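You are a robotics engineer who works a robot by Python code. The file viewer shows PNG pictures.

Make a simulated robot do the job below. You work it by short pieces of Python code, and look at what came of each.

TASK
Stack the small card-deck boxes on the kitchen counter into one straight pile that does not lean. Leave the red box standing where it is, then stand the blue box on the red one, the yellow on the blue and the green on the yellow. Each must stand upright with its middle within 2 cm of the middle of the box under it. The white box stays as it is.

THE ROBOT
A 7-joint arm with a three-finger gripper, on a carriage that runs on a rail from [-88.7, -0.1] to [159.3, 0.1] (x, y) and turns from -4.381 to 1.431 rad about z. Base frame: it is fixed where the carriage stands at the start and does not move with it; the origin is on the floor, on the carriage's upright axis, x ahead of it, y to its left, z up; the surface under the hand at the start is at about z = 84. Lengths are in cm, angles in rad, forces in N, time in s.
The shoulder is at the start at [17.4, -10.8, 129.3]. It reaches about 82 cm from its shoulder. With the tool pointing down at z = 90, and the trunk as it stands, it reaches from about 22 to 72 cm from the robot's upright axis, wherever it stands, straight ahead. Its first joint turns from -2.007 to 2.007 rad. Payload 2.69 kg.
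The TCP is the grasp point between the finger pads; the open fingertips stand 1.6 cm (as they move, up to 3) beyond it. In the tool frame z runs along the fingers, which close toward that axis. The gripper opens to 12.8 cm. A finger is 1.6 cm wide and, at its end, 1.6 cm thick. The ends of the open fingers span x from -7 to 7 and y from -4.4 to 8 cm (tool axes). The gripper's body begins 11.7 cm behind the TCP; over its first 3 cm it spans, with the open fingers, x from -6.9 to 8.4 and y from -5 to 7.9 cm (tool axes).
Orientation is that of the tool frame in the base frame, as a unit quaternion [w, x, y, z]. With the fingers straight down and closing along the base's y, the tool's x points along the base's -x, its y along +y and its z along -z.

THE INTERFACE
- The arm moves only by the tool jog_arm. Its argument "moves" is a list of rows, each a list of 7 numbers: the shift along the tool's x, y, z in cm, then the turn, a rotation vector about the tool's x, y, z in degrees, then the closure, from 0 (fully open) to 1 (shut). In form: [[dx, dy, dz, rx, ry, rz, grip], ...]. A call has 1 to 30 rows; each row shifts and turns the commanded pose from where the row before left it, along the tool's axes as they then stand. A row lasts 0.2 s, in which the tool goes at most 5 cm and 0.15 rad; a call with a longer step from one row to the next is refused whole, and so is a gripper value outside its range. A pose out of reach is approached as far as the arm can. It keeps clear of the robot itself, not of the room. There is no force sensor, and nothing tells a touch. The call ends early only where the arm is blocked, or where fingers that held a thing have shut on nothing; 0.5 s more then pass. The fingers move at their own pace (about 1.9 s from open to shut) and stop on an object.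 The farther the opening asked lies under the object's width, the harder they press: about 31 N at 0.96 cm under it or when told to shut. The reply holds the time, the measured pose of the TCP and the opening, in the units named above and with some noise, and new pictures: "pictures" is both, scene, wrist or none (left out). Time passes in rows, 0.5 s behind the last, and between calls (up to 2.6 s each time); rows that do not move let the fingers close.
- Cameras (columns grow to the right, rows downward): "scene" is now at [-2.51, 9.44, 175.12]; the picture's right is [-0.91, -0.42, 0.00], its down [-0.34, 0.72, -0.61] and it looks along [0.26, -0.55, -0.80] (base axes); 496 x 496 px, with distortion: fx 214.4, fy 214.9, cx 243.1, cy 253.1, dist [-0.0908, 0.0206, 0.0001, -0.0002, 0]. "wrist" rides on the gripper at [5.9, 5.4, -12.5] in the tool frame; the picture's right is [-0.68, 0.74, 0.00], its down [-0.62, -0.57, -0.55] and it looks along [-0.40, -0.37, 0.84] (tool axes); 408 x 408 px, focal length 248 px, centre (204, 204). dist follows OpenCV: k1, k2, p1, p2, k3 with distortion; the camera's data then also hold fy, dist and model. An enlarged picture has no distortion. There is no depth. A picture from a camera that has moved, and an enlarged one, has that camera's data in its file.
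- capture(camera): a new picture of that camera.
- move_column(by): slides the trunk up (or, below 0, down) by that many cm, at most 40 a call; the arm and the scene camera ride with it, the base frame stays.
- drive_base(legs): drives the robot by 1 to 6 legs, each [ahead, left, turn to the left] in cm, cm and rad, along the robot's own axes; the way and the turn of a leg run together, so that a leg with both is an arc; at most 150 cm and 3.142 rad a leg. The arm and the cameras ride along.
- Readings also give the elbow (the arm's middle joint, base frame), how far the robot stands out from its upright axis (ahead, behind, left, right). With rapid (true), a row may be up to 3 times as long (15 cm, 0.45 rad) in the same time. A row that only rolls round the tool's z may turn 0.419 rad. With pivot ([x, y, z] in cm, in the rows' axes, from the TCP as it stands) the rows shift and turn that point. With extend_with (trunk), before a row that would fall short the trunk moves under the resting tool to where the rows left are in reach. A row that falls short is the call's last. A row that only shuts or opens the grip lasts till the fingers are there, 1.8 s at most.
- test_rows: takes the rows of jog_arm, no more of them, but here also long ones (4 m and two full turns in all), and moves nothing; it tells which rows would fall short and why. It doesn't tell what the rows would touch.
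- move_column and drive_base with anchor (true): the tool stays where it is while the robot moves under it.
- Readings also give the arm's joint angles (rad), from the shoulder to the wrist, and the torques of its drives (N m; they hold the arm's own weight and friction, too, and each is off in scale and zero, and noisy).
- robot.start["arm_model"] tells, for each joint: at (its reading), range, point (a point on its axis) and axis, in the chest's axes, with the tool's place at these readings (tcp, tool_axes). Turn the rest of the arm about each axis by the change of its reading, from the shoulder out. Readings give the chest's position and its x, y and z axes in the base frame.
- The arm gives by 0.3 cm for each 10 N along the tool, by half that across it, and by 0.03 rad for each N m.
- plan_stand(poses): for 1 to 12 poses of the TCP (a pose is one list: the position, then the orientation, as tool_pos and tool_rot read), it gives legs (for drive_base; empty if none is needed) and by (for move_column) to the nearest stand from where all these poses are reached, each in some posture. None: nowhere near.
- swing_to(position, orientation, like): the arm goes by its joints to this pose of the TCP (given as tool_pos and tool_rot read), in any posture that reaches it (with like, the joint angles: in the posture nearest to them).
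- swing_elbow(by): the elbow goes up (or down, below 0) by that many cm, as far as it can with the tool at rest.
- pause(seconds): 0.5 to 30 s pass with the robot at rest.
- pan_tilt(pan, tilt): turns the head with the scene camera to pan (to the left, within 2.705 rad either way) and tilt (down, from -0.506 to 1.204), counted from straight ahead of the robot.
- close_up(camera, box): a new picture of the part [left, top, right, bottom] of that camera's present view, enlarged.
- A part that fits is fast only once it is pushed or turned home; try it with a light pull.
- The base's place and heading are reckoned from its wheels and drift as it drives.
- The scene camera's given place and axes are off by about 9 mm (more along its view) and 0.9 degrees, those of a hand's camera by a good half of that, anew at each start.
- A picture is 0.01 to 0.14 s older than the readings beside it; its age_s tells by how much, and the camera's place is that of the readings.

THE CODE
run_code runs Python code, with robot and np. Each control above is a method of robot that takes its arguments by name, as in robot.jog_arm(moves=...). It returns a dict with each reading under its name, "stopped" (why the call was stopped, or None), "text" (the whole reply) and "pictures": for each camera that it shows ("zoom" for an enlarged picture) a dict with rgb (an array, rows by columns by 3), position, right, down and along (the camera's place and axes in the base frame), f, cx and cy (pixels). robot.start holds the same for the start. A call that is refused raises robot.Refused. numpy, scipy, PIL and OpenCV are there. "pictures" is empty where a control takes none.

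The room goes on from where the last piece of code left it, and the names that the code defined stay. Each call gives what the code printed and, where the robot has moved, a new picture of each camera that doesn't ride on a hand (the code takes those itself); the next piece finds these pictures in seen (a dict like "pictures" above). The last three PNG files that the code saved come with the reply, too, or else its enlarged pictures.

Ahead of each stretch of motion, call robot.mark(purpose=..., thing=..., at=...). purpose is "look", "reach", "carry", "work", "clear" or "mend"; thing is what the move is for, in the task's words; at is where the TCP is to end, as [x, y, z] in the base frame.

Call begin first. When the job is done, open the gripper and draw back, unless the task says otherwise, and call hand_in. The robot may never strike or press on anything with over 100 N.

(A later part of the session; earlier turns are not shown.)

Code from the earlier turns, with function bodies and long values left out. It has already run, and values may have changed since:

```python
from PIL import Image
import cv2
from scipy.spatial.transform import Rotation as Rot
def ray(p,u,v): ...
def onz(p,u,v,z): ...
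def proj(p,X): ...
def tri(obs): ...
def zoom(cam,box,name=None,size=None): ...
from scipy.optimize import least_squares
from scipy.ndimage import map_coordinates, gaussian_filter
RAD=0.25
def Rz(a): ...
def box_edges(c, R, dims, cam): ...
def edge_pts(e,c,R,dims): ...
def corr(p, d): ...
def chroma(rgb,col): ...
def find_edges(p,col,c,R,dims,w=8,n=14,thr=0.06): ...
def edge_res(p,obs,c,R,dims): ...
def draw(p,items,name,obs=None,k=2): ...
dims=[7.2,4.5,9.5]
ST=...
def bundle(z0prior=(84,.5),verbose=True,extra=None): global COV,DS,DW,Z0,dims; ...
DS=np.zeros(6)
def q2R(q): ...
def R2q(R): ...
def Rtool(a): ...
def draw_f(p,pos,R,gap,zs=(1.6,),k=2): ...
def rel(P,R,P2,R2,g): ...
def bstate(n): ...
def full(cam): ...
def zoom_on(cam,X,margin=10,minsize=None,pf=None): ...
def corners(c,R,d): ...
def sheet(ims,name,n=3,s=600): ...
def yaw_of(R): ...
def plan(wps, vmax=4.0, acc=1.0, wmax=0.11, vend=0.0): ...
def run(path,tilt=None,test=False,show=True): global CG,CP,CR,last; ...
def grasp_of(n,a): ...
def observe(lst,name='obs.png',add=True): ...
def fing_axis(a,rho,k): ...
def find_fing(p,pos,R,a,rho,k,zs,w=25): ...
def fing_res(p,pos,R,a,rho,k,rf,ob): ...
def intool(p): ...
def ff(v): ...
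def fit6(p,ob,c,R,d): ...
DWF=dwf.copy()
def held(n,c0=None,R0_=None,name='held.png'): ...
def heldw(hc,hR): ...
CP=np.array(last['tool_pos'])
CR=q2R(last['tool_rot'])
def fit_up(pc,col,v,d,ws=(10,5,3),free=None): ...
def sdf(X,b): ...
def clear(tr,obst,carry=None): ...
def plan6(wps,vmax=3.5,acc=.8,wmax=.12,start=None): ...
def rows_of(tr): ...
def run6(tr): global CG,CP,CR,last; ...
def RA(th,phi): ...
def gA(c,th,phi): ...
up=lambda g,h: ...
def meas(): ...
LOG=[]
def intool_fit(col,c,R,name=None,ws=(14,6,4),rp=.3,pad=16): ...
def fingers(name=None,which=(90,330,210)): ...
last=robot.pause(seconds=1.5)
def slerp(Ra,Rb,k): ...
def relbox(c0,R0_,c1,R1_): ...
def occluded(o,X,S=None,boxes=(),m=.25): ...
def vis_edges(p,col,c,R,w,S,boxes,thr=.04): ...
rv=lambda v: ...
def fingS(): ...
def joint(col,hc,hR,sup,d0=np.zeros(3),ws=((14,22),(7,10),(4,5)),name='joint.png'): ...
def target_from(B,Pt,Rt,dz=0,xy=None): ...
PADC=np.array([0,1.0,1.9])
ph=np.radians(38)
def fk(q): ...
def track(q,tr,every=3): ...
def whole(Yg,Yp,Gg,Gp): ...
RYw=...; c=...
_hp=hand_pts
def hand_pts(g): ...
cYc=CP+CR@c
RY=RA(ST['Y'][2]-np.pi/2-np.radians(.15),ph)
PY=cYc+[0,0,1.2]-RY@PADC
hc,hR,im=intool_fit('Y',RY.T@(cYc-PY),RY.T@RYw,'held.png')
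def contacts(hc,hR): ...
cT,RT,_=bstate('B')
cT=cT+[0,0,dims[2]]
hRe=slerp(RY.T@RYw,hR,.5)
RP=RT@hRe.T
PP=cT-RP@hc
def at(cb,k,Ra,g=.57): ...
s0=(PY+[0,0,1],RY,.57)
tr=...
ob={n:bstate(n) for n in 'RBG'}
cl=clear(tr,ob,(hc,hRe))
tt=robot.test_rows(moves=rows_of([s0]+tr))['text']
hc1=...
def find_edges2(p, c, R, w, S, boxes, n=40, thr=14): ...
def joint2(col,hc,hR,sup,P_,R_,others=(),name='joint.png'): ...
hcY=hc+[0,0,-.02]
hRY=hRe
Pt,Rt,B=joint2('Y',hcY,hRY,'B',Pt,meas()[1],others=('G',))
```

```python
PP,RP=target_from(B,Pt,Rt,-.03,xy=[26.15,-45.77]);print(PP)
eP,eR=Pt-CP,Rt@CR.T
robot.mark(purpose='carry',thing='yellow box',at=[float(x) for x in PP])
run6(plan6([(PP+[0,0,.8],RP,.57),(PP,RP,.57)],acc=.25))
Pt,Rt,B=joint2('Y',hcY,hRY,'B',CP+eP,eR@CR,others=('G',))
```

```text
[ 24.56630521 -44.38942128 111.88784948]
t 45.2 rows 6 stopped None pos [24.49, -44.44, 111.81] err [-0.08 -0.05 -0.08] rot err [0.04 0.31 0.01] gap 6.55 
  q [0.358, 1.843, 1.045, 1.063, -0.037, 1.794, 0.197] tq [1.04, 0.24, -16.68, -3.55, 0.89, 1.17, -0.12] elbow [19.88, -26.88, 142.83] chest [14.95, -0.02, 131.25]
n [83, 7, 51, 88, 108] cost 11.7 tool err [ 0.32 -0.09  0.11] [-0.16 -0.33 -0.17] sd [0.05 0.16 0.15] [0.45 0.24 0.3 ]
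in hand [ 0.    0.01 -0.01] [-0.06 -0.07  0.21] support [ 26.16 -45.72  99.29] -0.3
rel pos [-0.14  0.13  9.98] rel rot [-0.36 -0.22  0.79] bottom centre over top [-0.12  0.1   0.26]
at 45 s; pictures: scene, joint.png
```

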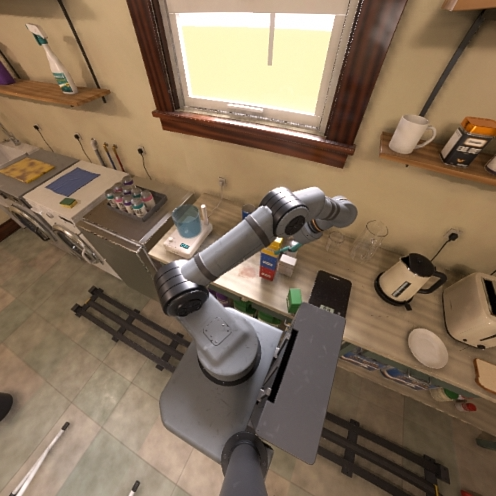

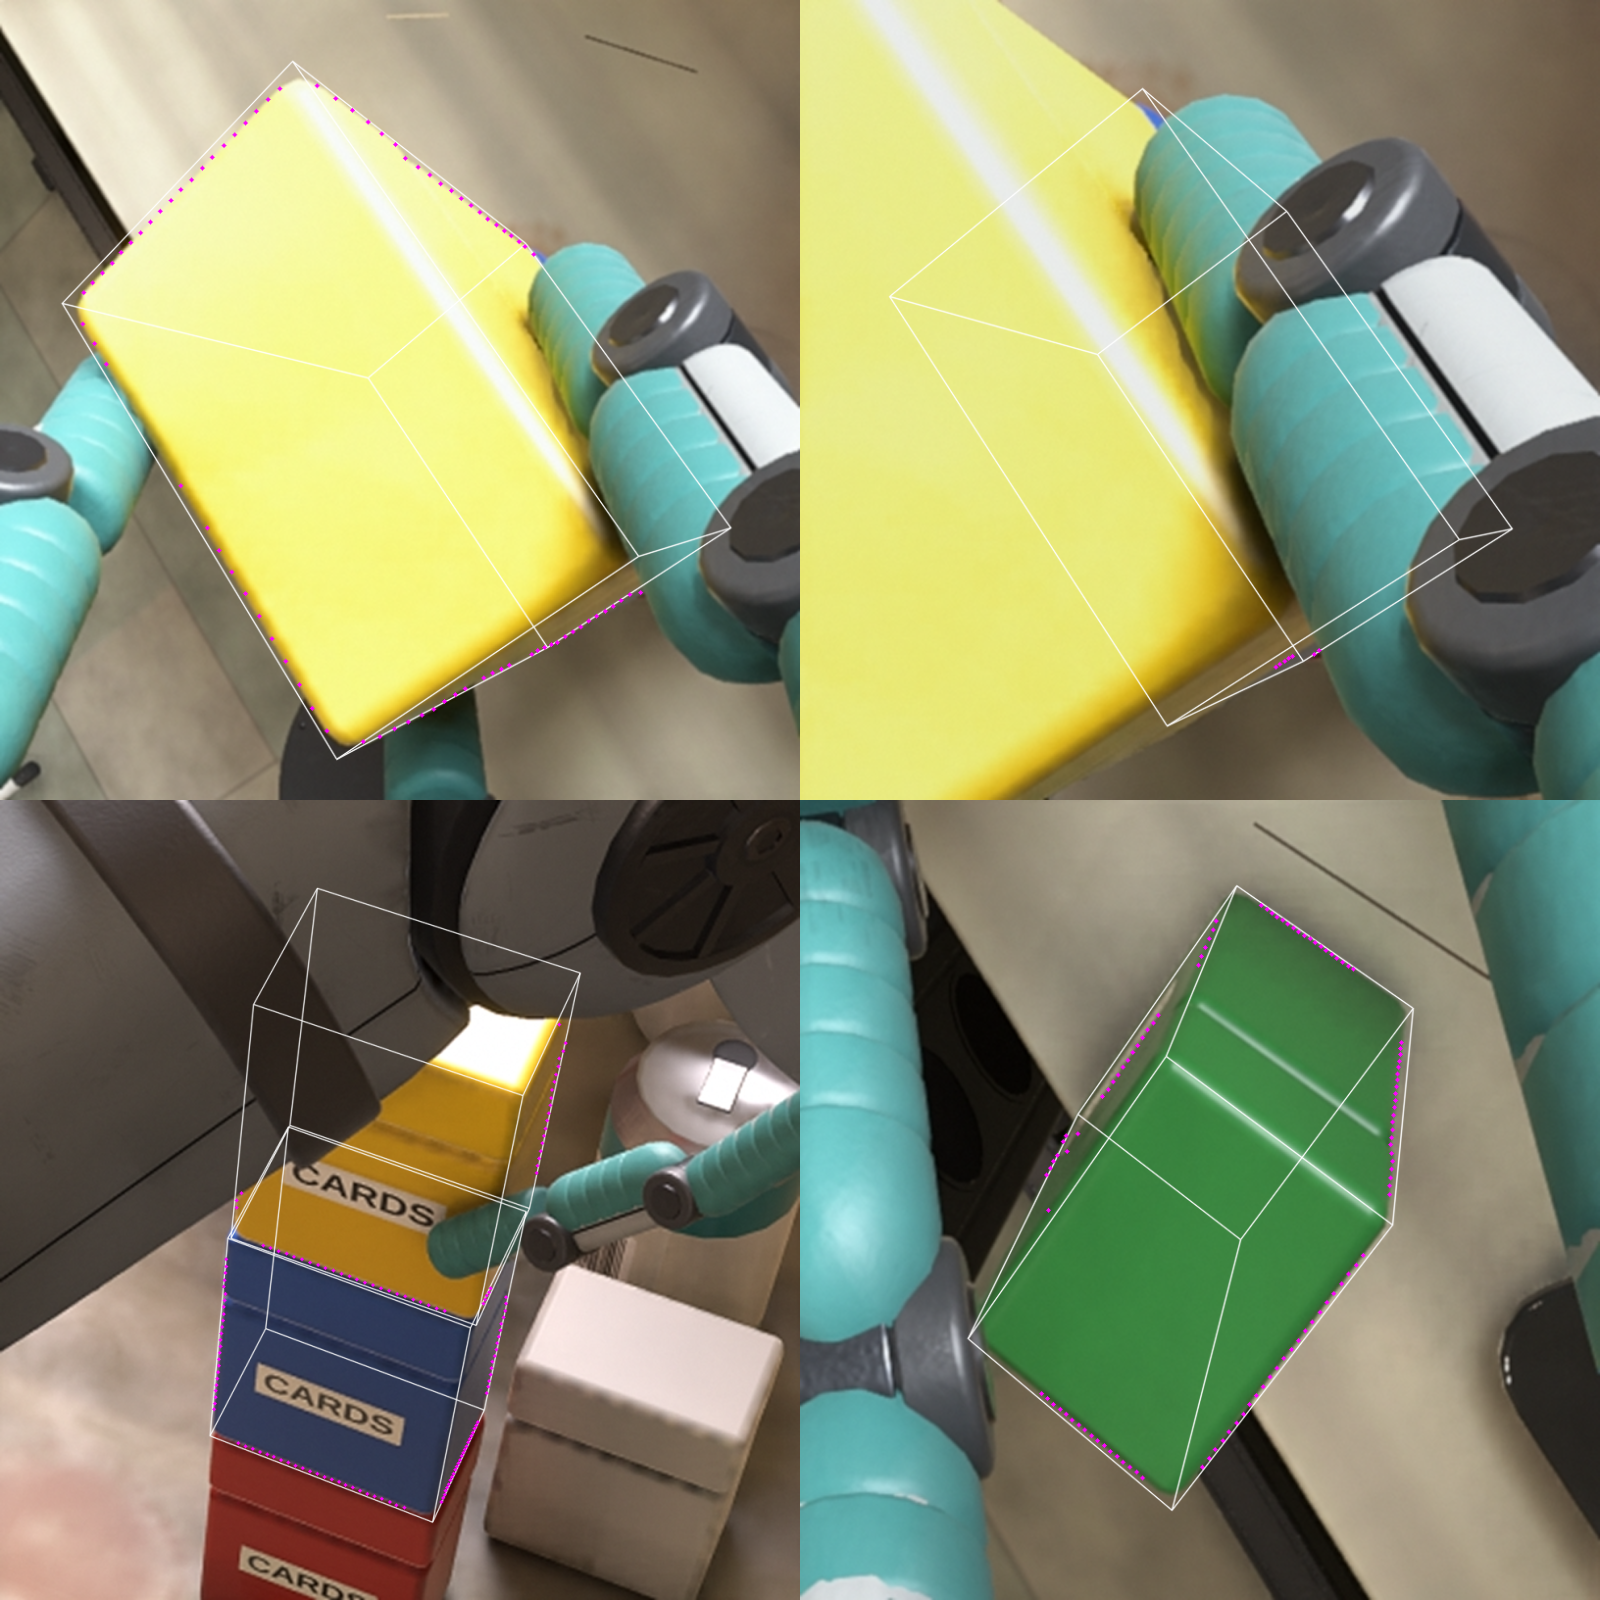

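```python
ST['Y']=[26.12,-45.7,0.,2]
Pr=CP+[.06,0,-.12];eP=(Pt-CP+eP)/2
rel_=[(Pr,CR,g_) for g_ in(.57,.57,.5,.45,.28)]
back=Pr-.4*CR[:,1]-9*CR[:,2]+[-3,0,-2]
t1=plan6([(Pr-.4*CR[:,1]-2*CR[:,2]+[-.5,0,0],CR,.22),(back,CR,.22)],start=rel_[-1],acc=.8)
ob={n:bstate(n) for n in 'RBYG'}
print(clear([(p+eP,R,g_) for p,R,g_ in t1],ob),back)
for phd in (38,34):
    PGr,RGr=gA(bstate('G')[0],ST['G'][2]-1.5*np.pi,np.radians(phd))
    preG=PGr-RGr[:,2]*1.+[0,0,7]-.35*RGr[:,1]
    t2=plan6([(np.array([10.5,-40,112]),slerp(CR,RGr,.4),.22),(preG+[0,-.3,2],slerp(CR,RGr,.96),.22),(preG,RGr,.22)],start=t1[-1],wmax=.12,vmax=3.2,acc=.8)
    print(phd,len(t2),clear(t2,ob))
    Gg=(PGr,RGr);Gp=gA(bstate('Y')[0]+[0,0,9.72],-np.pi/2,np.radians(phd))
    rest=[up(Gg,0),up(Gg,4),(PGr+[1,-6,16],slerp(Gg[1],Gp[1],.35),.2),(Gp[0]+[-10,0,2],slerp(Gg[1],Gp[1],.85),.2),up(Gp,3),up(Gp,0),(Gp[0]+[-12,0,7],Gp[1],.2)]
    print(robot.test_rows(moves=rows_of([t1[-1]]+t2+rest))['text'])
    track(last['joint angles'],t1+t2+plan6(rest,start=t2[-1]),4)
```

```text
{'B': (2.93, 0), 'Y': (0.87, 0)} [ 16.02048547 -44.0310225  116.81102599]
38 14 {'G': (1.76, 13)}
every row is in reach
0 [ 0.36  1.85  1.04  1.07 -0.04  1.8   0.19] step 0.01 err 0.0 elbow [ 20. -27. 143.] wrist [  7. -44. 134.]
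4 [ 0.57  1.75  0.99  1.01 -0.19  2.    0.06] step 0.08 err 0.0 elbow [ 17. -27. 144.] wrist [  1. -44. 138.]
8 [ 0.68  1.69  0.98  0.99 -0.24  2.06  0.  ] step 0.02 err 0.0 elbow [ 15. -28. 144.] wrist [ -2. -44. 139.]
12 [ 0.53  2.02  1.02  1.06 -0.05  1.83  0.21] step 0.12 err 0.0 elbow [ 13. -23. 143.] wrist [ -5. -35. 135.]
16 [0.32 2.36 0.92 1.57 0.43 1.2  0.41] step 0.21 err 0.0 elbow [ 14. -16. 146.] wrist [ -1. -24. 129.]
20 [0.45 2.36 0.97 1.96 1.   0.83 0.11] step 0.07 err 0.0 elbow [ 11. -15. 145.] wrist [  3. -18. 123.]
24 [0.44 2.35 1.11 1.89 1.1  0.8  0.01] step 0.07 err 0.0 elbow [  9. -16. 141.] wrist [  3. -18. 118.]
28 [0.51 2.25 0.97 1.9  0.9  0.86 0.17] step 0.16 err 0.0 elbow [ 11. -17. 145.] wrist [  2. -21. 123.]
32 [0.75 1.84 0.77 1.64 0.29 1.34 0.36] step 0.14 err 0.0 elbow [ 13. -22. 149.] wrist [ -2. -32. 134.]
36 [ 0.99  1.41  0.64  1.36 -0.13  1.94  0.16] step 0.11 err 0.0 elbow [ 15. -27. 152.] wrist [ -2. -42. 146.]
40 [ 0.79  1.42  0.64  1.45 -0.05  1.81  0.2 ] step 0.07 err 0.0 elbow [ 20. -27. 152.] wrist [  7. -45. 144.]
44 [ 1.16  1.19  0.62  1.25 -0.31  2.19 -0.01] step 0.08 err 0.0 elbow [ 14. -28. 153.] wrist [ -3. -45. 149.]
46 [ 1.23  1.13  0.61  1.21 -0.36  2.27 -0.05] step 0.02 err 0.0 elbow [ 12. -28. 153.] wrist [ -4. -45. 151.]
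34 14 {'G': (1.98, 13)}
every row is in reach
0 [ 0.36  1.85  1.04  1.07 -0.04  1.8   0.19] step 0.01 err 0.0 elbow [ 20. -27. 143.] wrist [  7. -44. 134.]
4 [ 0.57  1.75  0.99  1.01 -0.19  2.    0.06] step 0.08 err 0.0 elbow [ 17. -27. 144.] wrist [  1. -44. 138.]
8 [ 0.68  1.69  0.98  0.99 -0.24  2.06  0.01] step 0.02 err 0.0 elbow [ 15. -28. 144.] wrist [ -2. -44. 139.]
12 [ 0.52  2.02  1.01  1.06 -0.06  1.82  0.23] step 0.11 err 0.0 elbow [ 13. -23. 144.] wrist [ -5. -35. 136.]
16 [0.28 2.36 0.91 1.55 0.4  1.17 0.5 ] step 0.2 err 0.0 elbow [ 14. -16. 146.] wrist [ -1. -25. 130.]
20 [0.38 2.36 0.94 1.94 0.98 0.76 0.25] step 0.08 err 0.0 elbow [ 12. -16. 145.] wrist [  4. -20. 124.]
24 [0.37 2.36 1.08 1.88 1.1  0.72 0.14] step 0.07 err 0.0 elbow [ 11. -17. 142.] wrist [  4. -20. 120.]
28 [0.46 2.24 0.94 1.89 0.88 0.79 0.29] step 0.17 err 0.0 elbow [ 12. -18. 145.] wrist [  3. -22. 124.]
32 [0.71 1.84 0.74 1.64 0.26 1.29 0.44] step 0.15 err 0.0 elbow [ 15. -22. 150.] wrist [ -1. -33. 136.]
36 [ 0.95  1.42  0.61  1.36 -0.14  1.89  0.23] step 0.11 err 0.0 elbow [ 16. -26. 153.] wrist [ -0. -42. 147.]
40 [ 0.75  1.43  0.61  1.46 -0.06  1.76  0.27] step 0.07 err 0.0 elbow [ 21. -27. 153.] wrist [  9. -45. 145.]
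44 [ 1.12  1.21  0.59  1.25 -0.32  2.14  0.05] step 0.08 err 0.0 elbow [ 15. -28. 153.] wrist [ -1. -45. 150.]
46 [ 1.19  1.16  0.58  1.21 -0.37  2.21  0.01] step 0.02 err 0.0 elbow [ 14. -28. 153.] wrist [ -3. -45. 152.]
at 45 s; pictures: scene
```

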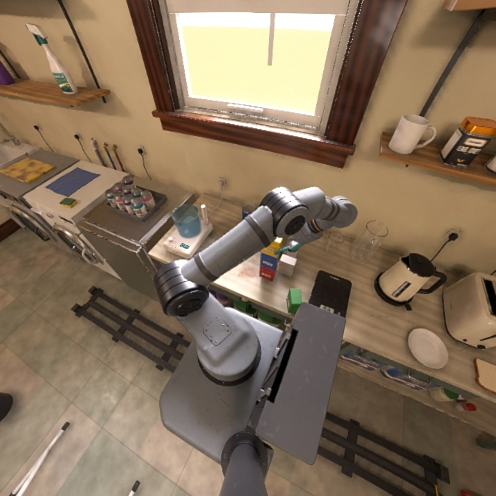

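```python
robot.mark(purpose='clear',thing='yellow box',at=[float(x) for x in back])
ePY,PrY,RrY=eP.copy(),Pr.copy(),CR.copy()
run6(rel_+t1)
p=zoom('scene',[235,215,305,285]);draw(corr(p,DS),[bstate(n) for n in 'RBY'],'s.png')
pw=corr(full('wrist'),DWF);im=draw(pw,[bstate(n) for n in 'RBYG'],None)
Image.fromarray(im).save('w.png')
# where the robot's own parts seen in the scene picture lie, from an earlier wrist view
L,pf,_=[l for l in LOG if abs(l[0]['time_s']-25.6)<.3][0];Pq,Rq=np.array(L['tool_pos']),q2R(L['tool_rot'])
im=cv2.resize(pf['rgb'],None,fx=2,fy=2,interpolation=cv2.INTER_CUBIC);sc=corr(full('scene'),DS)
for (uu,vv),colr in (((303,303),(255,0,0)),((283,330),(0,255,0)),((346,318),(255,255,0))):
    for z in range(0,170,10):
        X=Rq.T@(onz(sc,uu,vv,z)-Pq)
        if (X-pf['position'])@pf['along']>1:
            x=proj(pf,X)[0]*2
            if abs(x).max()<2000: cv2.circle(im,(int(x[0]),int(x[1])),3,colr,-1);cv2.putText(im,str(z),(int(x[0])+4,int(x[1])),0,.4,colr)
Image.fromarray(im).save('self.png')
```

```text
t 48.6 rows 13 stopped None pos [15.89, -44.27, 116.68] err [-0.13 -0.24 -0.13] rot err [ 0.15 -0.16  0.05] gap 10.0 
  q [0.681, 1.677, 0.993, 0.962, -0.258, 2.091, -0.007] tq [0.59, 1.09, -17.07, -2.93, 0.77, 1.21, 0.0] elbow [14.77, -28.19, 144.27] chest [14.96, -0.04, 131.25]
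at 49 s; pictures: scene, s.png, w.png, self.png
```

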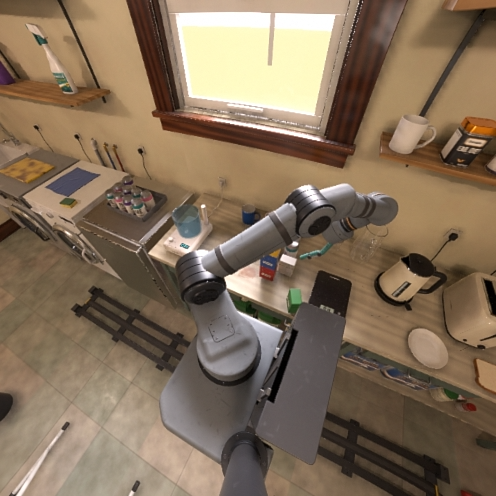

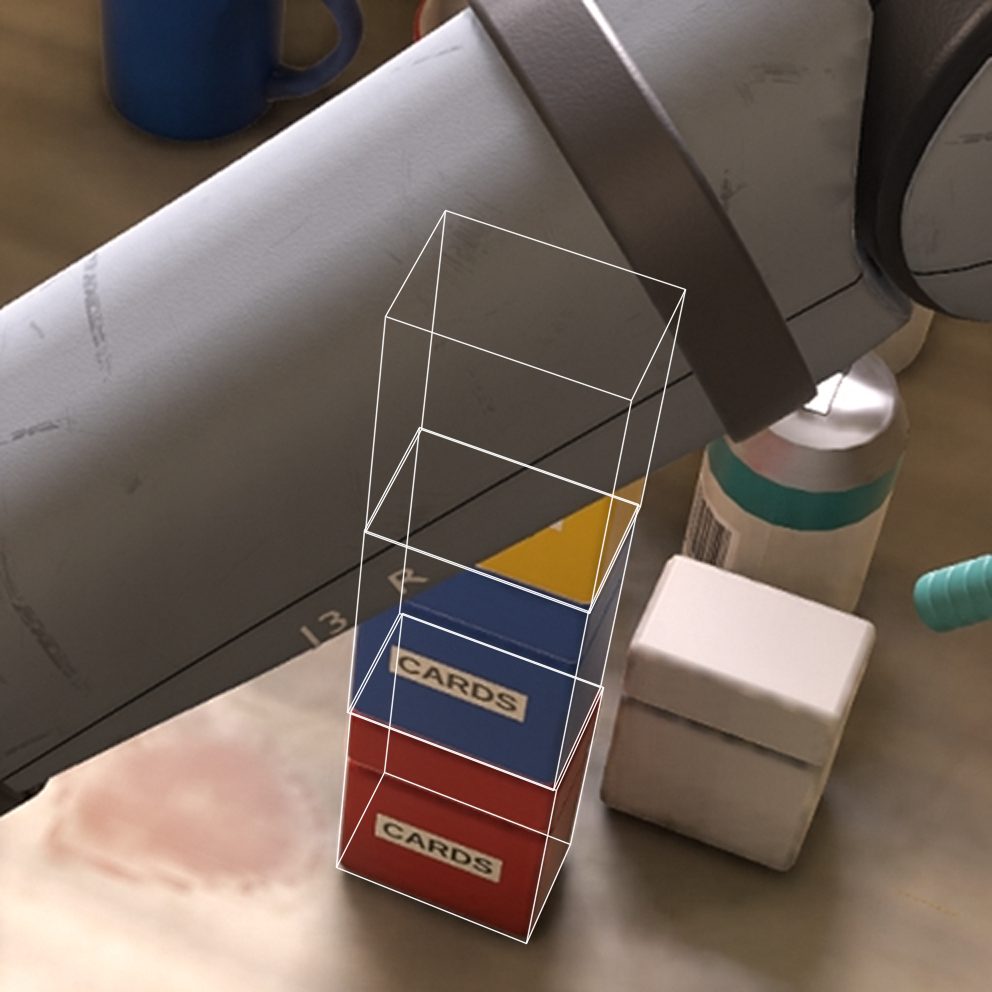

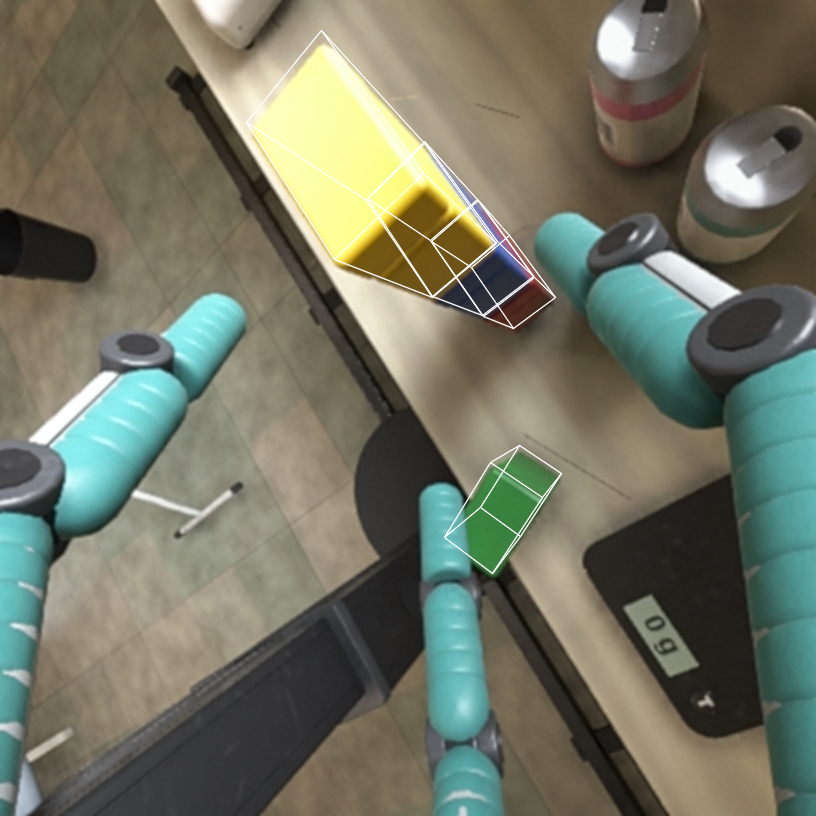

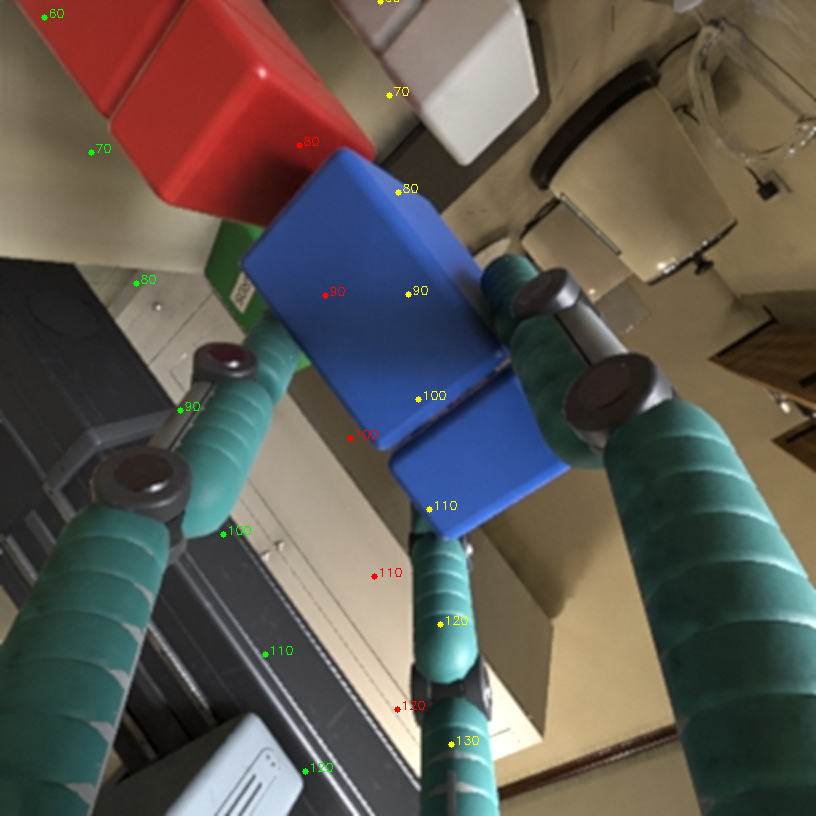

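```python
# pile alignment from this wrist view: common camera pose, each box's x,y free
def pile_fit(names,name='pile.png',use_scene=True,use_wrist=True,e0=np.zeros(3)):
    Pm,Rm=meas();S=fingS();Sf=S[:54];pf=intool(full('wrist'));n=len(names)
    X=np.vstack([corners(*bstate(k)) for k in names]);ps=corr(zoom_on('scene',X,margin=4,minsize=50),DS)
    pw=[corr(intool(zoom_on('wrist',(corners(*bstate(k))-Pm)@Rm,pf=pf,margin=12)),DWF) for k in names] if use_wrist else []
    def un(v):
        P,R=Pm+v[:3],rv(v[3:6])@Rm
        W=[(bstate(k)[0]+[v[6+3*i],v[7+3*i],0],Rz(ST[k][2]+v[8+3*i])) for i,k in enumerate(names)]
        return W,[(R.T@(c-P),R.T@r) for c,r in W]
    v=np.zeros(6+3*n);v[:3]=e0
    for w in (10,5,3):
        W,T=un(v);sh=dims-.5
        ow=[find_edges2(pw[i],*T[i],w,Sf,[(*T[j],sh) for j in range(n) if j!=i],n=24) for i in range(len(pw))]
        os_=[find_edges2(ps,*W[i],min(w,4),None,[(*W[j],sh) for j in range(n) if j!=i],n=24) for i in range(n)] if use_scene else []
        def f(v):
            W,T=un(v);r=[edge_res(pw[i],o,*T[i],dims)/.025 for i,o in enumerate(ow)]+[edge_res(ps,o,*W[i],dims)/.04 for i,o in enumerate(os_)]
            e=np.concatenate(r);return np.r_[np.sign(e)*np.sqrt(np.log1p(e**2))*.5,v[:3]/.5,v[3:6]/.01,v[6:]/np.tile([.3,.3,.03],n)]
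        s=least_squares(f,v,x_scale='jac',max_nfev=20);v=s.x
    W,T=un(v);print('tool err',v[:3].round(2),np.degrees(v[3:6]).round(2))
    for i,k in enumerate(names): print(k,W[i][0].round(2),np.degrees(ST[k][2]+v[8+3*i]).round(1))
    sheet([draw(pw[i],[(*T[i],dims)],None,o) for i,o in enumerate(ow)]+([draw(ps,[(*b,dims) for b in W],None,sum(os_,[]))] if use_scene else []),name,s=600 if use_wrist else 992)
    return W
pile_fit('RBY',use_scene=False,e0=np.array([.3,0,0]));
PGr,RGr=gA(bstate('G')[0],ST['G'][2]-1.5*np.pi,ph)
preG=PGr-RGr[:,2]*.5+[0,0,7.5]-.35*RGr[:,1]
t2=plan6([(np.array([10.5,-40,112]),slerp(CR,RGr,.4),.22),(preG+[0,-.3,2],slerp(CR,RGr,.96),.22),(preG,RGr,.22)],wmax=.105,vmax=3.,acc=.6)
print(clear(t2,ob))
robot.mark(purpose='reach',thing='green box',at=[float(x) for x in PGr])
run6(t2)
Pm,Rm=meas();cG,RGw,_=bstate('G');RGw=RGw@Rz(np.pi)
c,R,im=intool_fit('G',Rm.T@(cG-Pm),Rm.T@RGw,ws=(22,8,4))
print((Pm+Rm@c).round(2),(CP+CR@c).round(2),np.degrees(Rot.from_matrix(CR@R@RGw.T).as_rotvec()))
sheet([im,cv2.resize(full('wrist')['rgb'],None,fx=2,fy=2,interpolation=cv2.INTER_CUBIC)],'w.png',s=816)
```

```text
tool err [ 0.48 -0.19  0.01] [ 0.39  0.09 -0.14]
R [ 26.01 -45.72  89.58] 0.5
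B [ 26.13 -45.71  99.3 ] 0.0
Y [ 26.1  -45.77 109.02] 0.4
{'G': (1.7, 15)}
t 52.2 rows 16 stopped None pos [10.45, -33.94, 99.96] err [-0.14 -0.14 -0.21] rot err [-0.02 -0.15  0.33] gap 10.0 
  q [0.464, 2.339, 0.988, 1.957, 1.019, 0.826, 0.089] tq [0.86, 0.43, -14.27, -0.24, 0.14, 1.15, -0.02] elbow [10.37, -15.45, 143.89] chest [14.94, -0.05, 131.3]
G in tool [-5.75  0.58  8.72] change [-0.45 -0.62 -0.31] [5.04 0.43 3.35] 131 0.006
[ 10.31 -34.95  89.55] [ 10.42 -34.81  89.76] [ 2.17788354 -5.50023603  0.14042513]
at 52 s; pictures: scene, pile.png, w.png
```

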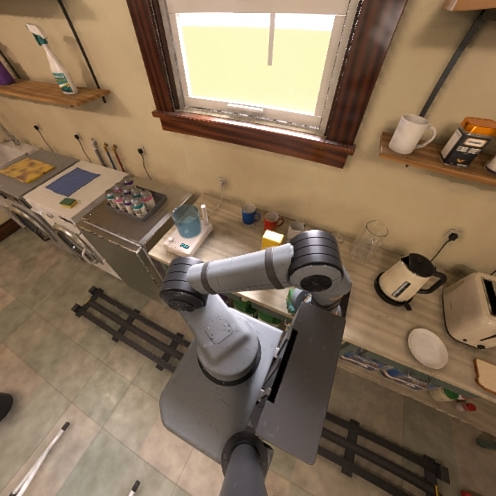

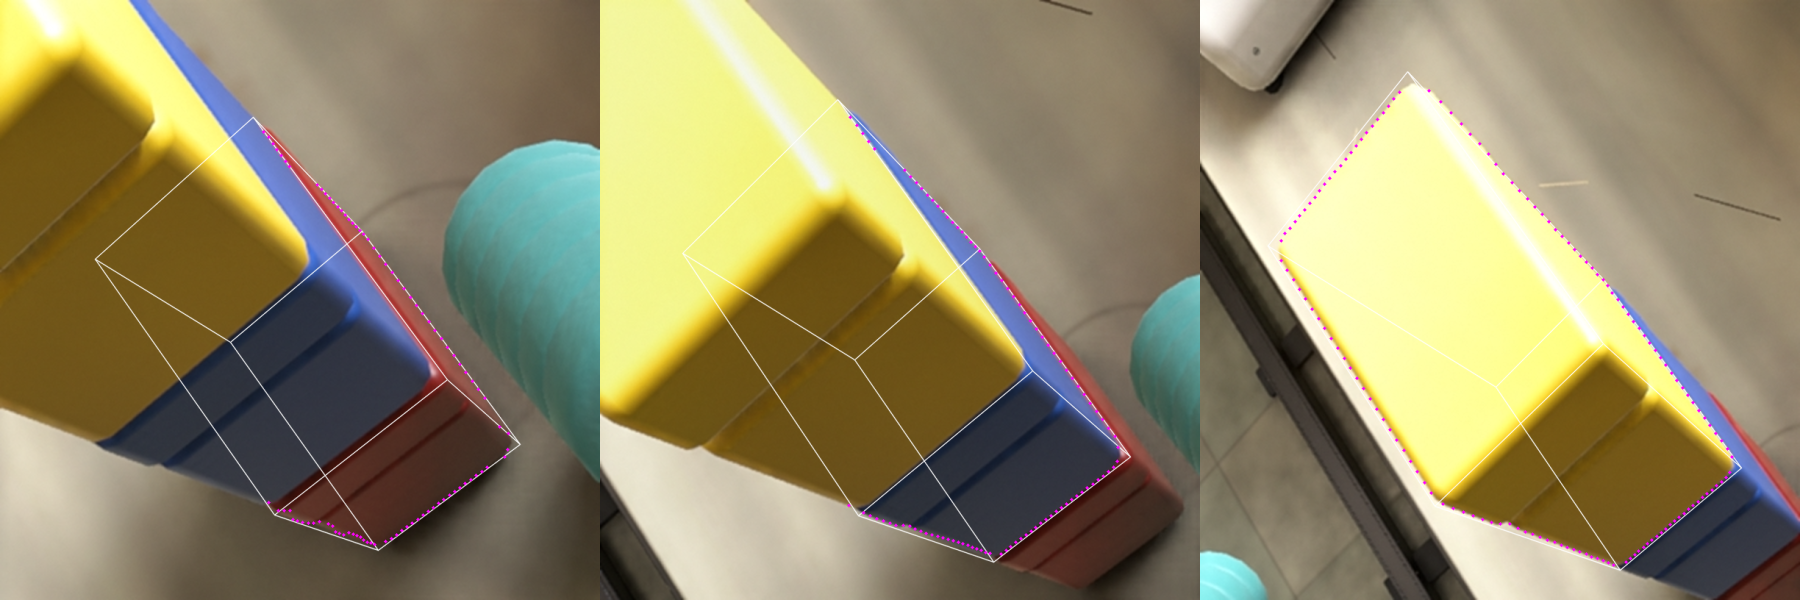

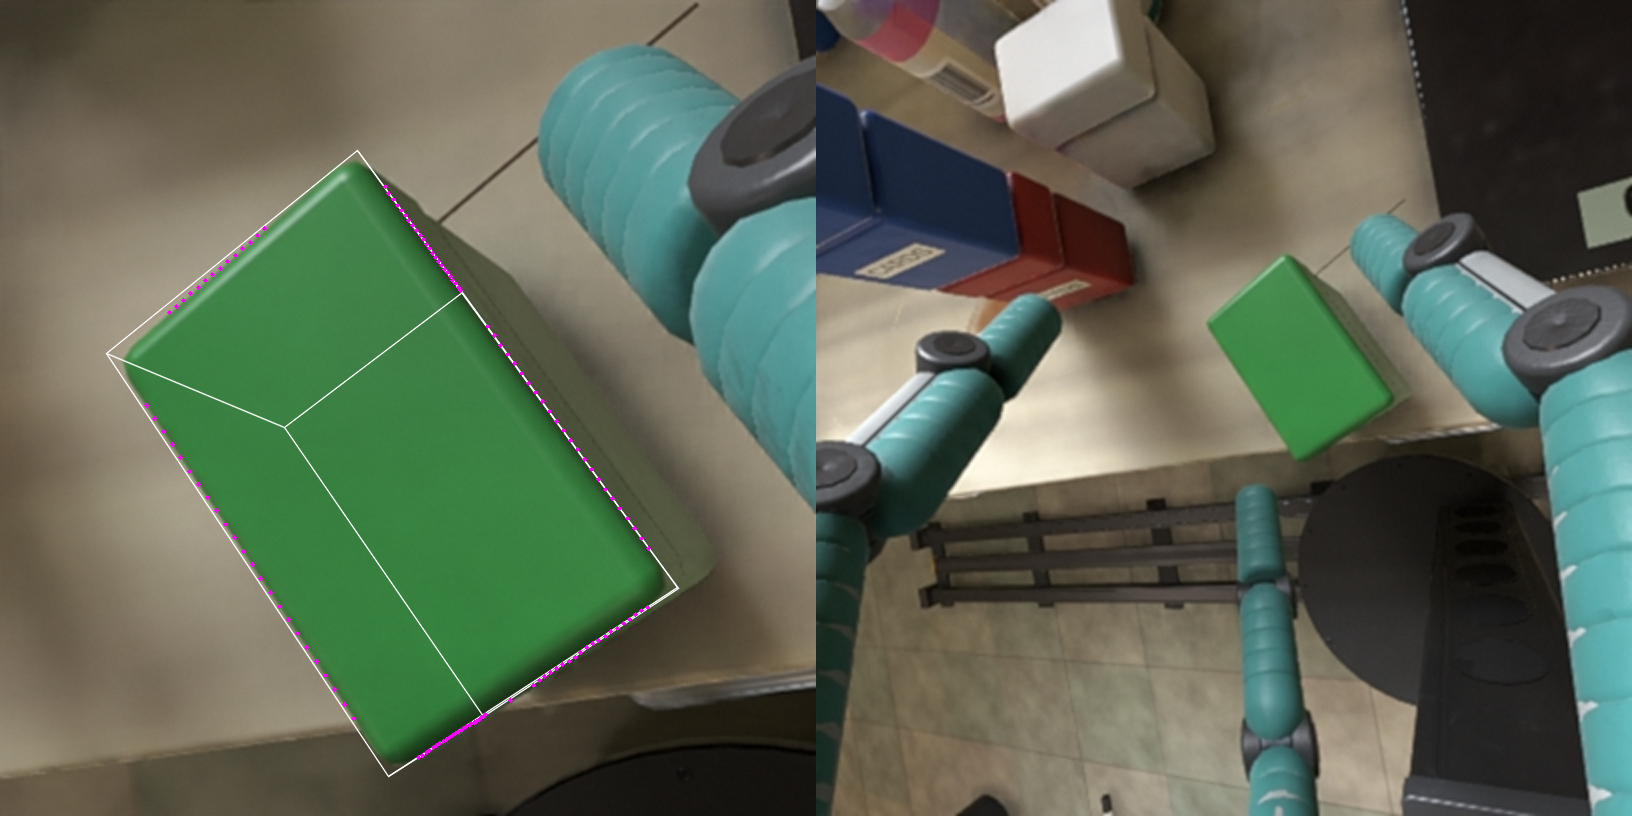

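```python
_be=box_edges
def top_fit(col,c,R,ws=(20,8,4),sig=.006):
    global box_edges
    c0,R0_=c.copy(),R.copy();pf=intool(full('wrist'));p=zoom_on('wrist',corners(c,R,dims),pf=pf,margin=16);pc=corr(intool(p),DWF);x=np.zeros(6)
    box_edges=lambda *a:[(0,1,2,1,1),(0,1,2,-1,1),(1,0,2,1,1),(1,0,2,-1,1)]
    try:
        for w in ws:
            ob=[]
            for e,xx in vis_edges(pc,col,c,R,w,fingS()[:54],[]): ob.append((e,xx))
            def f(v):
                cc,RR=c0+v[:3],rv(v[3:])@R0_;r=[]
                for e,xx in ob:
                    A,B=edge_pts(e,cc,RR,dims);o,d=ray(pc,*xx);m=np.cross(B-A,d);m/=np.linalg.norm(m)
                    if m@(A-cc-RR[:,2]*4.6)<0:m=-m
                    r.append((m@(o-A)-RAD)/.03)
                e=np.array(r);return np.r_[np.sign(e)*np.sqrt(np.log1p(e**2))*.5,v[:3]/1.,v[3:]/sig]
            x=least_squares(f,x,x_scale='jac').x;c,R=c0+x[:3],rv(x[3:])@R0_
    finally: box_edges=_be
    print(col,'in tool',c.round(2),'change',x[:3].round(2),np.degrees(x[3:]).round(2),len(ob))
    return c,R,draw(pc,[(c,R,dims)],None,ob)
Ru=Rm.T@RGw;c_=c+R[:,2]*4.7-Ru[:,2]*4.7
c2,R2,im=top_fit('G',c_,Ru,ws=(8,5,4))
print((CP+CR@c2).round(2),np.degrees(Rot.from_matrix(CR@R2@RGw.T).as_rotvec()))
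Image.fromarray(im).save('held.png')
```

```text
G in tool [-5.72  1.07  8.57] change [ 0.07 -0.   -0.15] [ 0.21 -0.1  -0.09] 96
[  9.95 -34.95  89.89] [ 0.16239454  0.08566392 -0.12463677]
at 52 s; pictures: held.png
```

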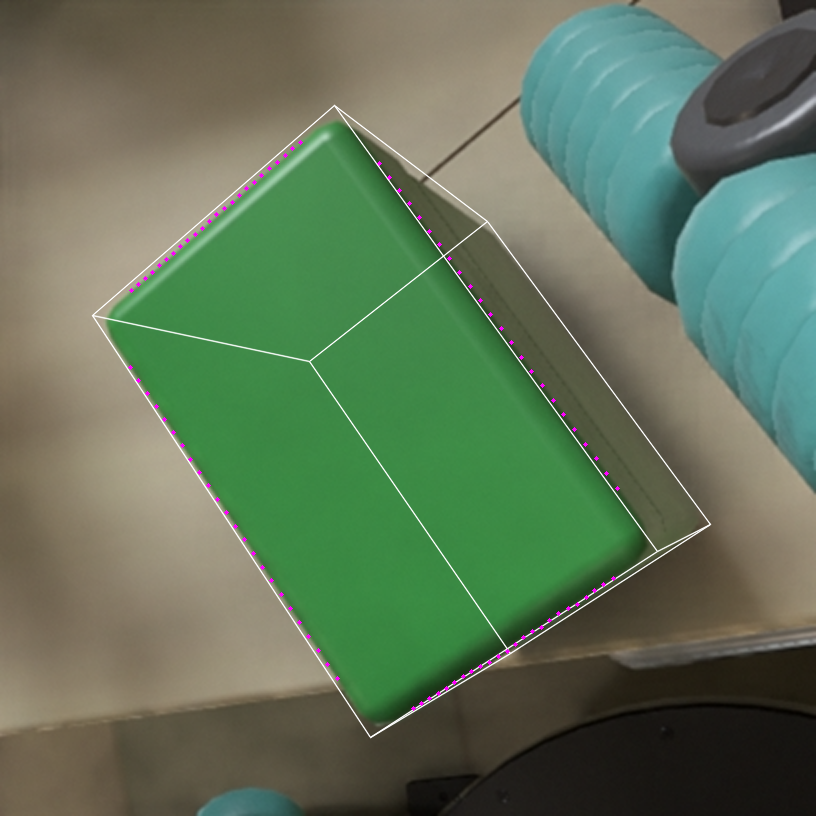

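```python
def fine_fit(c,R,ws=(6,4,3),sig=.008):
    c0,R0_=c.copy(),R.copy();pf=intool(full('wrist'));p=zoom_on('wrist',corners(c,R,dims),pf=pf,margin=16);pc=corr(intool(p),DWF);x=np.zeros(6);LOG.append((last,pf,p))
    for w in ws:
        ob=find_edges2(pc,c,R,w,fingS()[:54],[],n=24,thr=9)
        def f(v):
            e=edge_res(pc,ob,c0+v[:3],rv(v[3:])@R0_,dims)/.02;return np.r_[np.sign(e)*np.sqrt(np.log1p(e**2))*.5,v[:3]/.5,v[3:]/sig]
        x=least_squares(f,x,x_scale='jac').x;c,R=c0+x[:3],rv(x[3:])@R0_
    print('in tool',c.round(2),'change',x[:3].round(2),np.degrees(x[3:]).round(2),len(ob))
    return c,R,draw(pc,[(c,R,dims)],None,ob)
c3,R3,im0=fine_fit(c2,R2);cGc=CP+CR@c3;print(cGc)
assert np.linalg.norm(c3-c2)<.45
PGr=cGc+[0,0,1.2]-RGr@PADC
tr=plan6([(PGr+[0,0,2]-.25*RGr[:,1],RGr,.23),(PGr,RGr,.3)],acc=.6)+[(PGr,RGr,g_) for g_ in(.42,.47,.51,.57,.57)]
print(clear(tr[:-5],{**ob,'G':(cGc,RGw,dims)}))
robot.mark(purpose='reach',thing='green box',at=[float(x) for x in PGr])
run6(tr)
hc,hR,im=fine_fit(RGr.T@(cGc-PGr),RGr.T@RGw,ws=(10,5,3));contacts(hc,hR)
sheet([im0,im],'held.png',s=816);fingers('f.png');
```

```text
in tool [-5.77  0.98  8.75] change [-0.05 -0.09  0.17] [0.19 0.42 0.08] 126
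[ 10.05625871 -34.97249249  89.72677191]
{'G': (0.62, 7), 'counter': (2.54, 7)}
t 57.3 rows 13 stopped None pos [10.36, -33.58, 92.32] err [-0.11 -0.09 -0.1 ] rot err [-0.15 -0.15 -0.13] gap 6.56 
  q [1.03, 1.944, 1.223, 2.147, 1.41, 0.744, -0.564] tq [0.7, 0.83, -11.82, 1.81, -0.43, 1.03, -0.01] elbow [1.22, -18.18, 137.73] chest [14.95, -0.02, 131.25]
in tool [-0.8   1.02  2.96] change [-0.06  0.02  0.11] [-0.11 -0.21  0.37] 100
90 [ 0.12 -3.06  1.18]
330 [2.86 3.08 3.35]
210 [-2.7   3.04 -1.02]
at 57 s; pictures: scene, held.png, f.png
```

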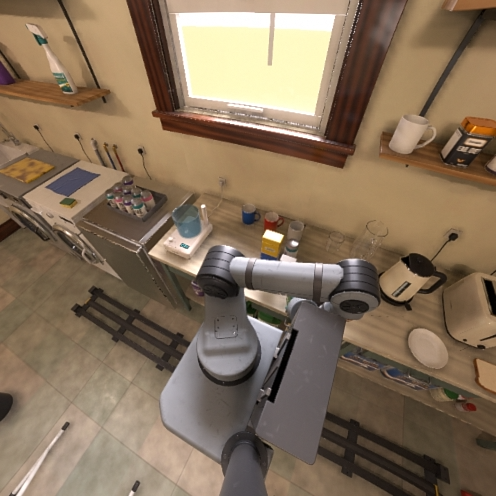

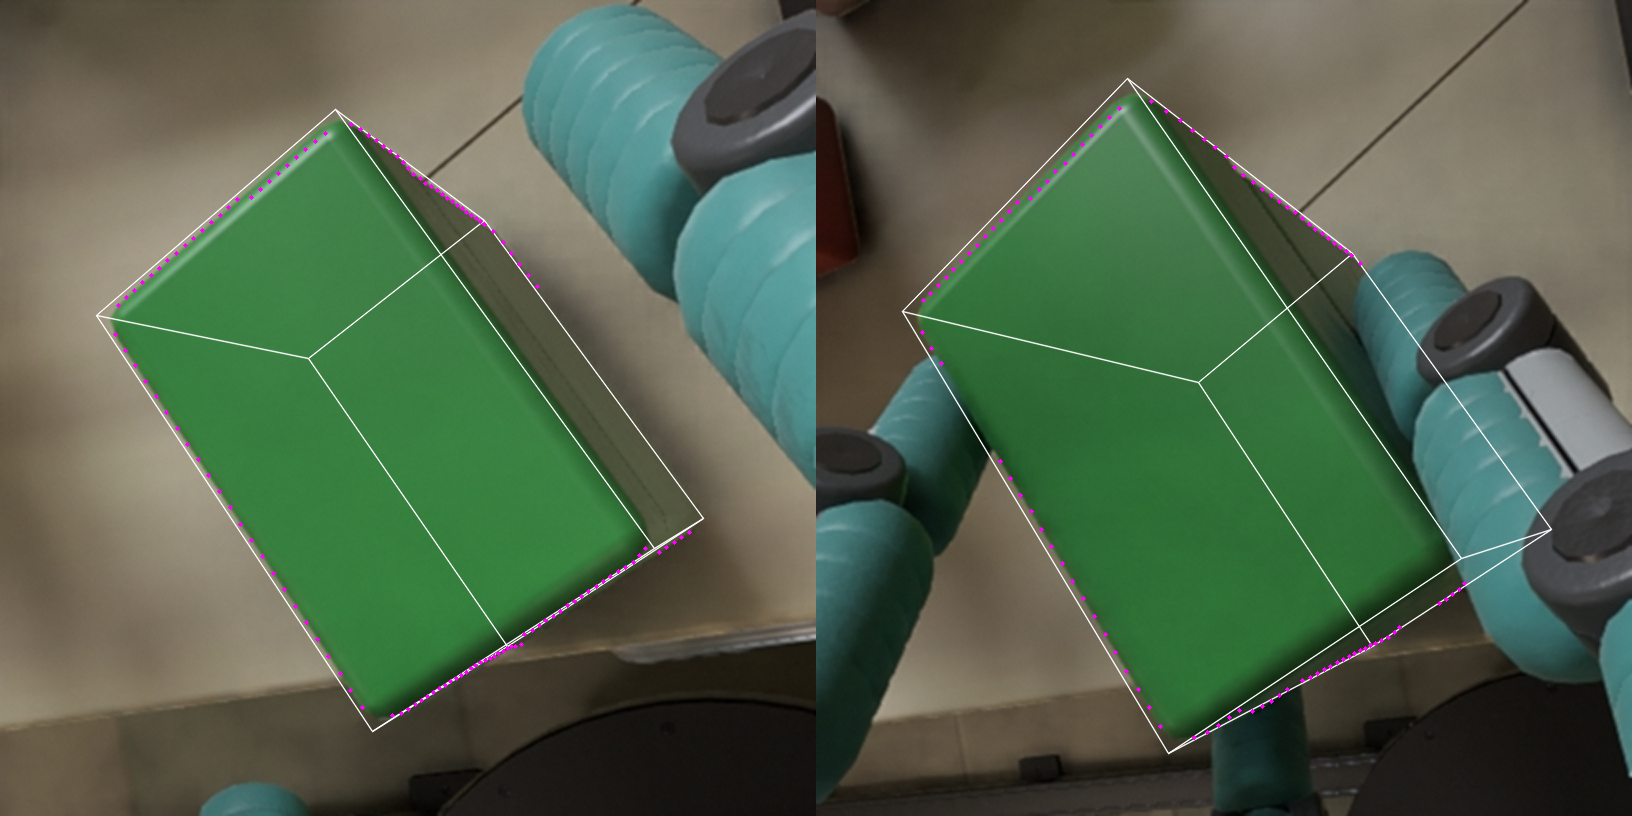

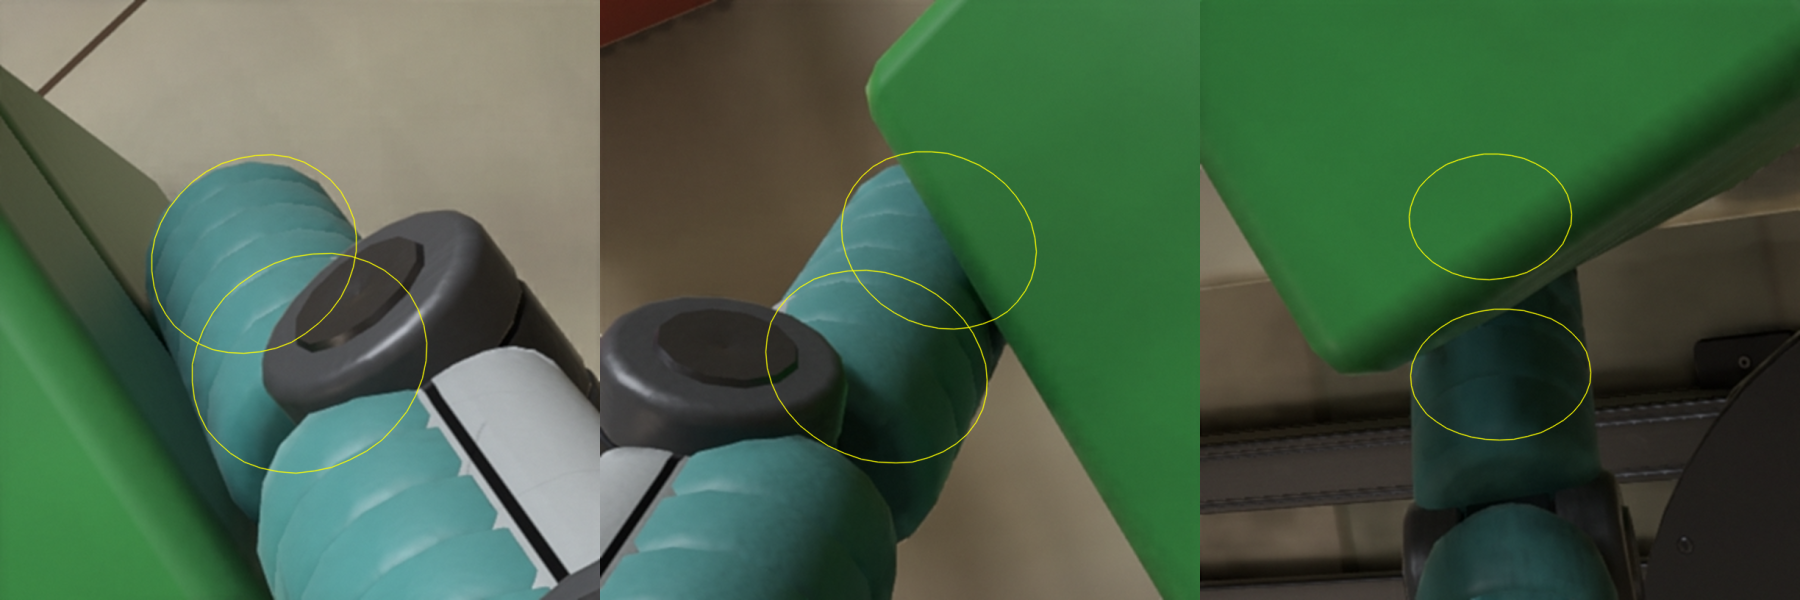

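```python
ST['Y'][:3]=[26.14,-45.78,np.radians(.2)]
hcG=hc+[.03,.01,-.05];hRG=slerp(RGr.T@RGw,hR,.7);hc0,hR0=hc,hR;hc=hcG
cT,RT,_=bstate('Y');cT=cT+[0,0,dims[2]];RP=RT@hRG.T;PP=cT-RP@hc;print(PP,RP.round(2))
s0=(PGr+[0,-.1,1],RGr,.57)
tr=plan6([at([10.5,-38.5,96],.1,RGr),at([11,-43,108],.55,RGr),at([13.5,-45,118.5],.88,RGr),at([19.5,-45.6,122.2],.99,RGr),at(cT+[-1.5,0,3],1,RGr),at(cT+[0,0,2],1,RGr)],vmax=3,acc=.55,wmax=.1,start=s0)
ob={n:bstate(n) for n in 'RBY'};cl=clear(tr,ob,(hc,hRG));print(len(tr),cl)
tt=robot.test_rows(moves=rows_of([s0]+tr))['text'];print(tt)
assert 'every' in tt and min(v[0] for k,v in cl.items() if k!='box-counter')>1.9
robot.mark(purpose='carry',thing='green box',at=[float(x) for x in PP])
run6([(PGr+[0,0,.4],RGr,.57),s0])
hc1,hR1,im1=fine_fit(hc0,hR0)
if not last['stopped'] and np.linalg.norm(hc1-hc0)<.12 and last['finger_gap']>6.45:
    run6(tr)
    hc1,hR1,im1=fine_fit(hcG,hRG)
    Pm,Rm=meas();Pe=CP+ePY
    pw=corr(intool(zoom('wrist',[190,110,330,250])),DWF)
    sheet([im1,draw(pw,[(CR.T@(bstate('Y')[0]-Pe),CR.T@bstate('Y')[1],dims)],None)],'held.png',s=816)
    p=zoom('scene',[235,205,310,280]);draw(corr(p,DS),[bstate(n) for n in 'RBY']+[(Pe+CR@hcG,CR@hRG,dims)],'s.png')
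Image.fromarray(full('wrist')['rgb']).resize((816,816),Image.LANCZOS).save('w.png')
```

```text
[ 24.94343467 -44.75914293 121.50398248] [[ 0.79  0.01  0.62]
 [ 0.01 -1.    0.  ]
 [ 0.62  0.   -0.79]]
22 {'box-counter': (1.34, 0), 'box-Y': (2.0, 21)}
every row is in reach
t 58.1 rows 2 stopped None pos [10.34, -33.62, 93.32] err [-0.13 -0.03 -0.1 ] rot err [-0.15 -0.15 -0.13] gap 6.56 
  q [1.028, 1.939, 1.187, 2.173, 1.403, 0.744, -0.548] tq [0.83, 0.44, -12.44, 1.6, -0.44, 1.34, -0.02] elbow [1.7, -18.48, 138.69] chest [14.96, -0.02, 131.25]
in tool [-0.86  0.99  3.01] change [-0.06 -0.03  0.05] [-0.34  0.01  0.2 ] 101
t 62.9 rows 22 stopped None pos [24.8, -44.88, 123.32] err [-0.14 -0.12 -0.18] rot err [ 0.02 -0.14 -0.23] gap 6.56 
  q [1.403, 0.67, 0.347, 1.897, 0.134, 1.564, 0.323] tq [0.76, 0.51, -10.42, -3.63, 1.04, 1.37, -0.06] elbow [17.32, -26.98, 157.32] chest [15.04, 0.06, 131.27]
in tool [-0.78  1.03  2.92] change [-0.01  0.    0.01] [-0.01  0.02  0.04] 96
at 63 s; pictures: scene, held.png, s.png, w.png
```

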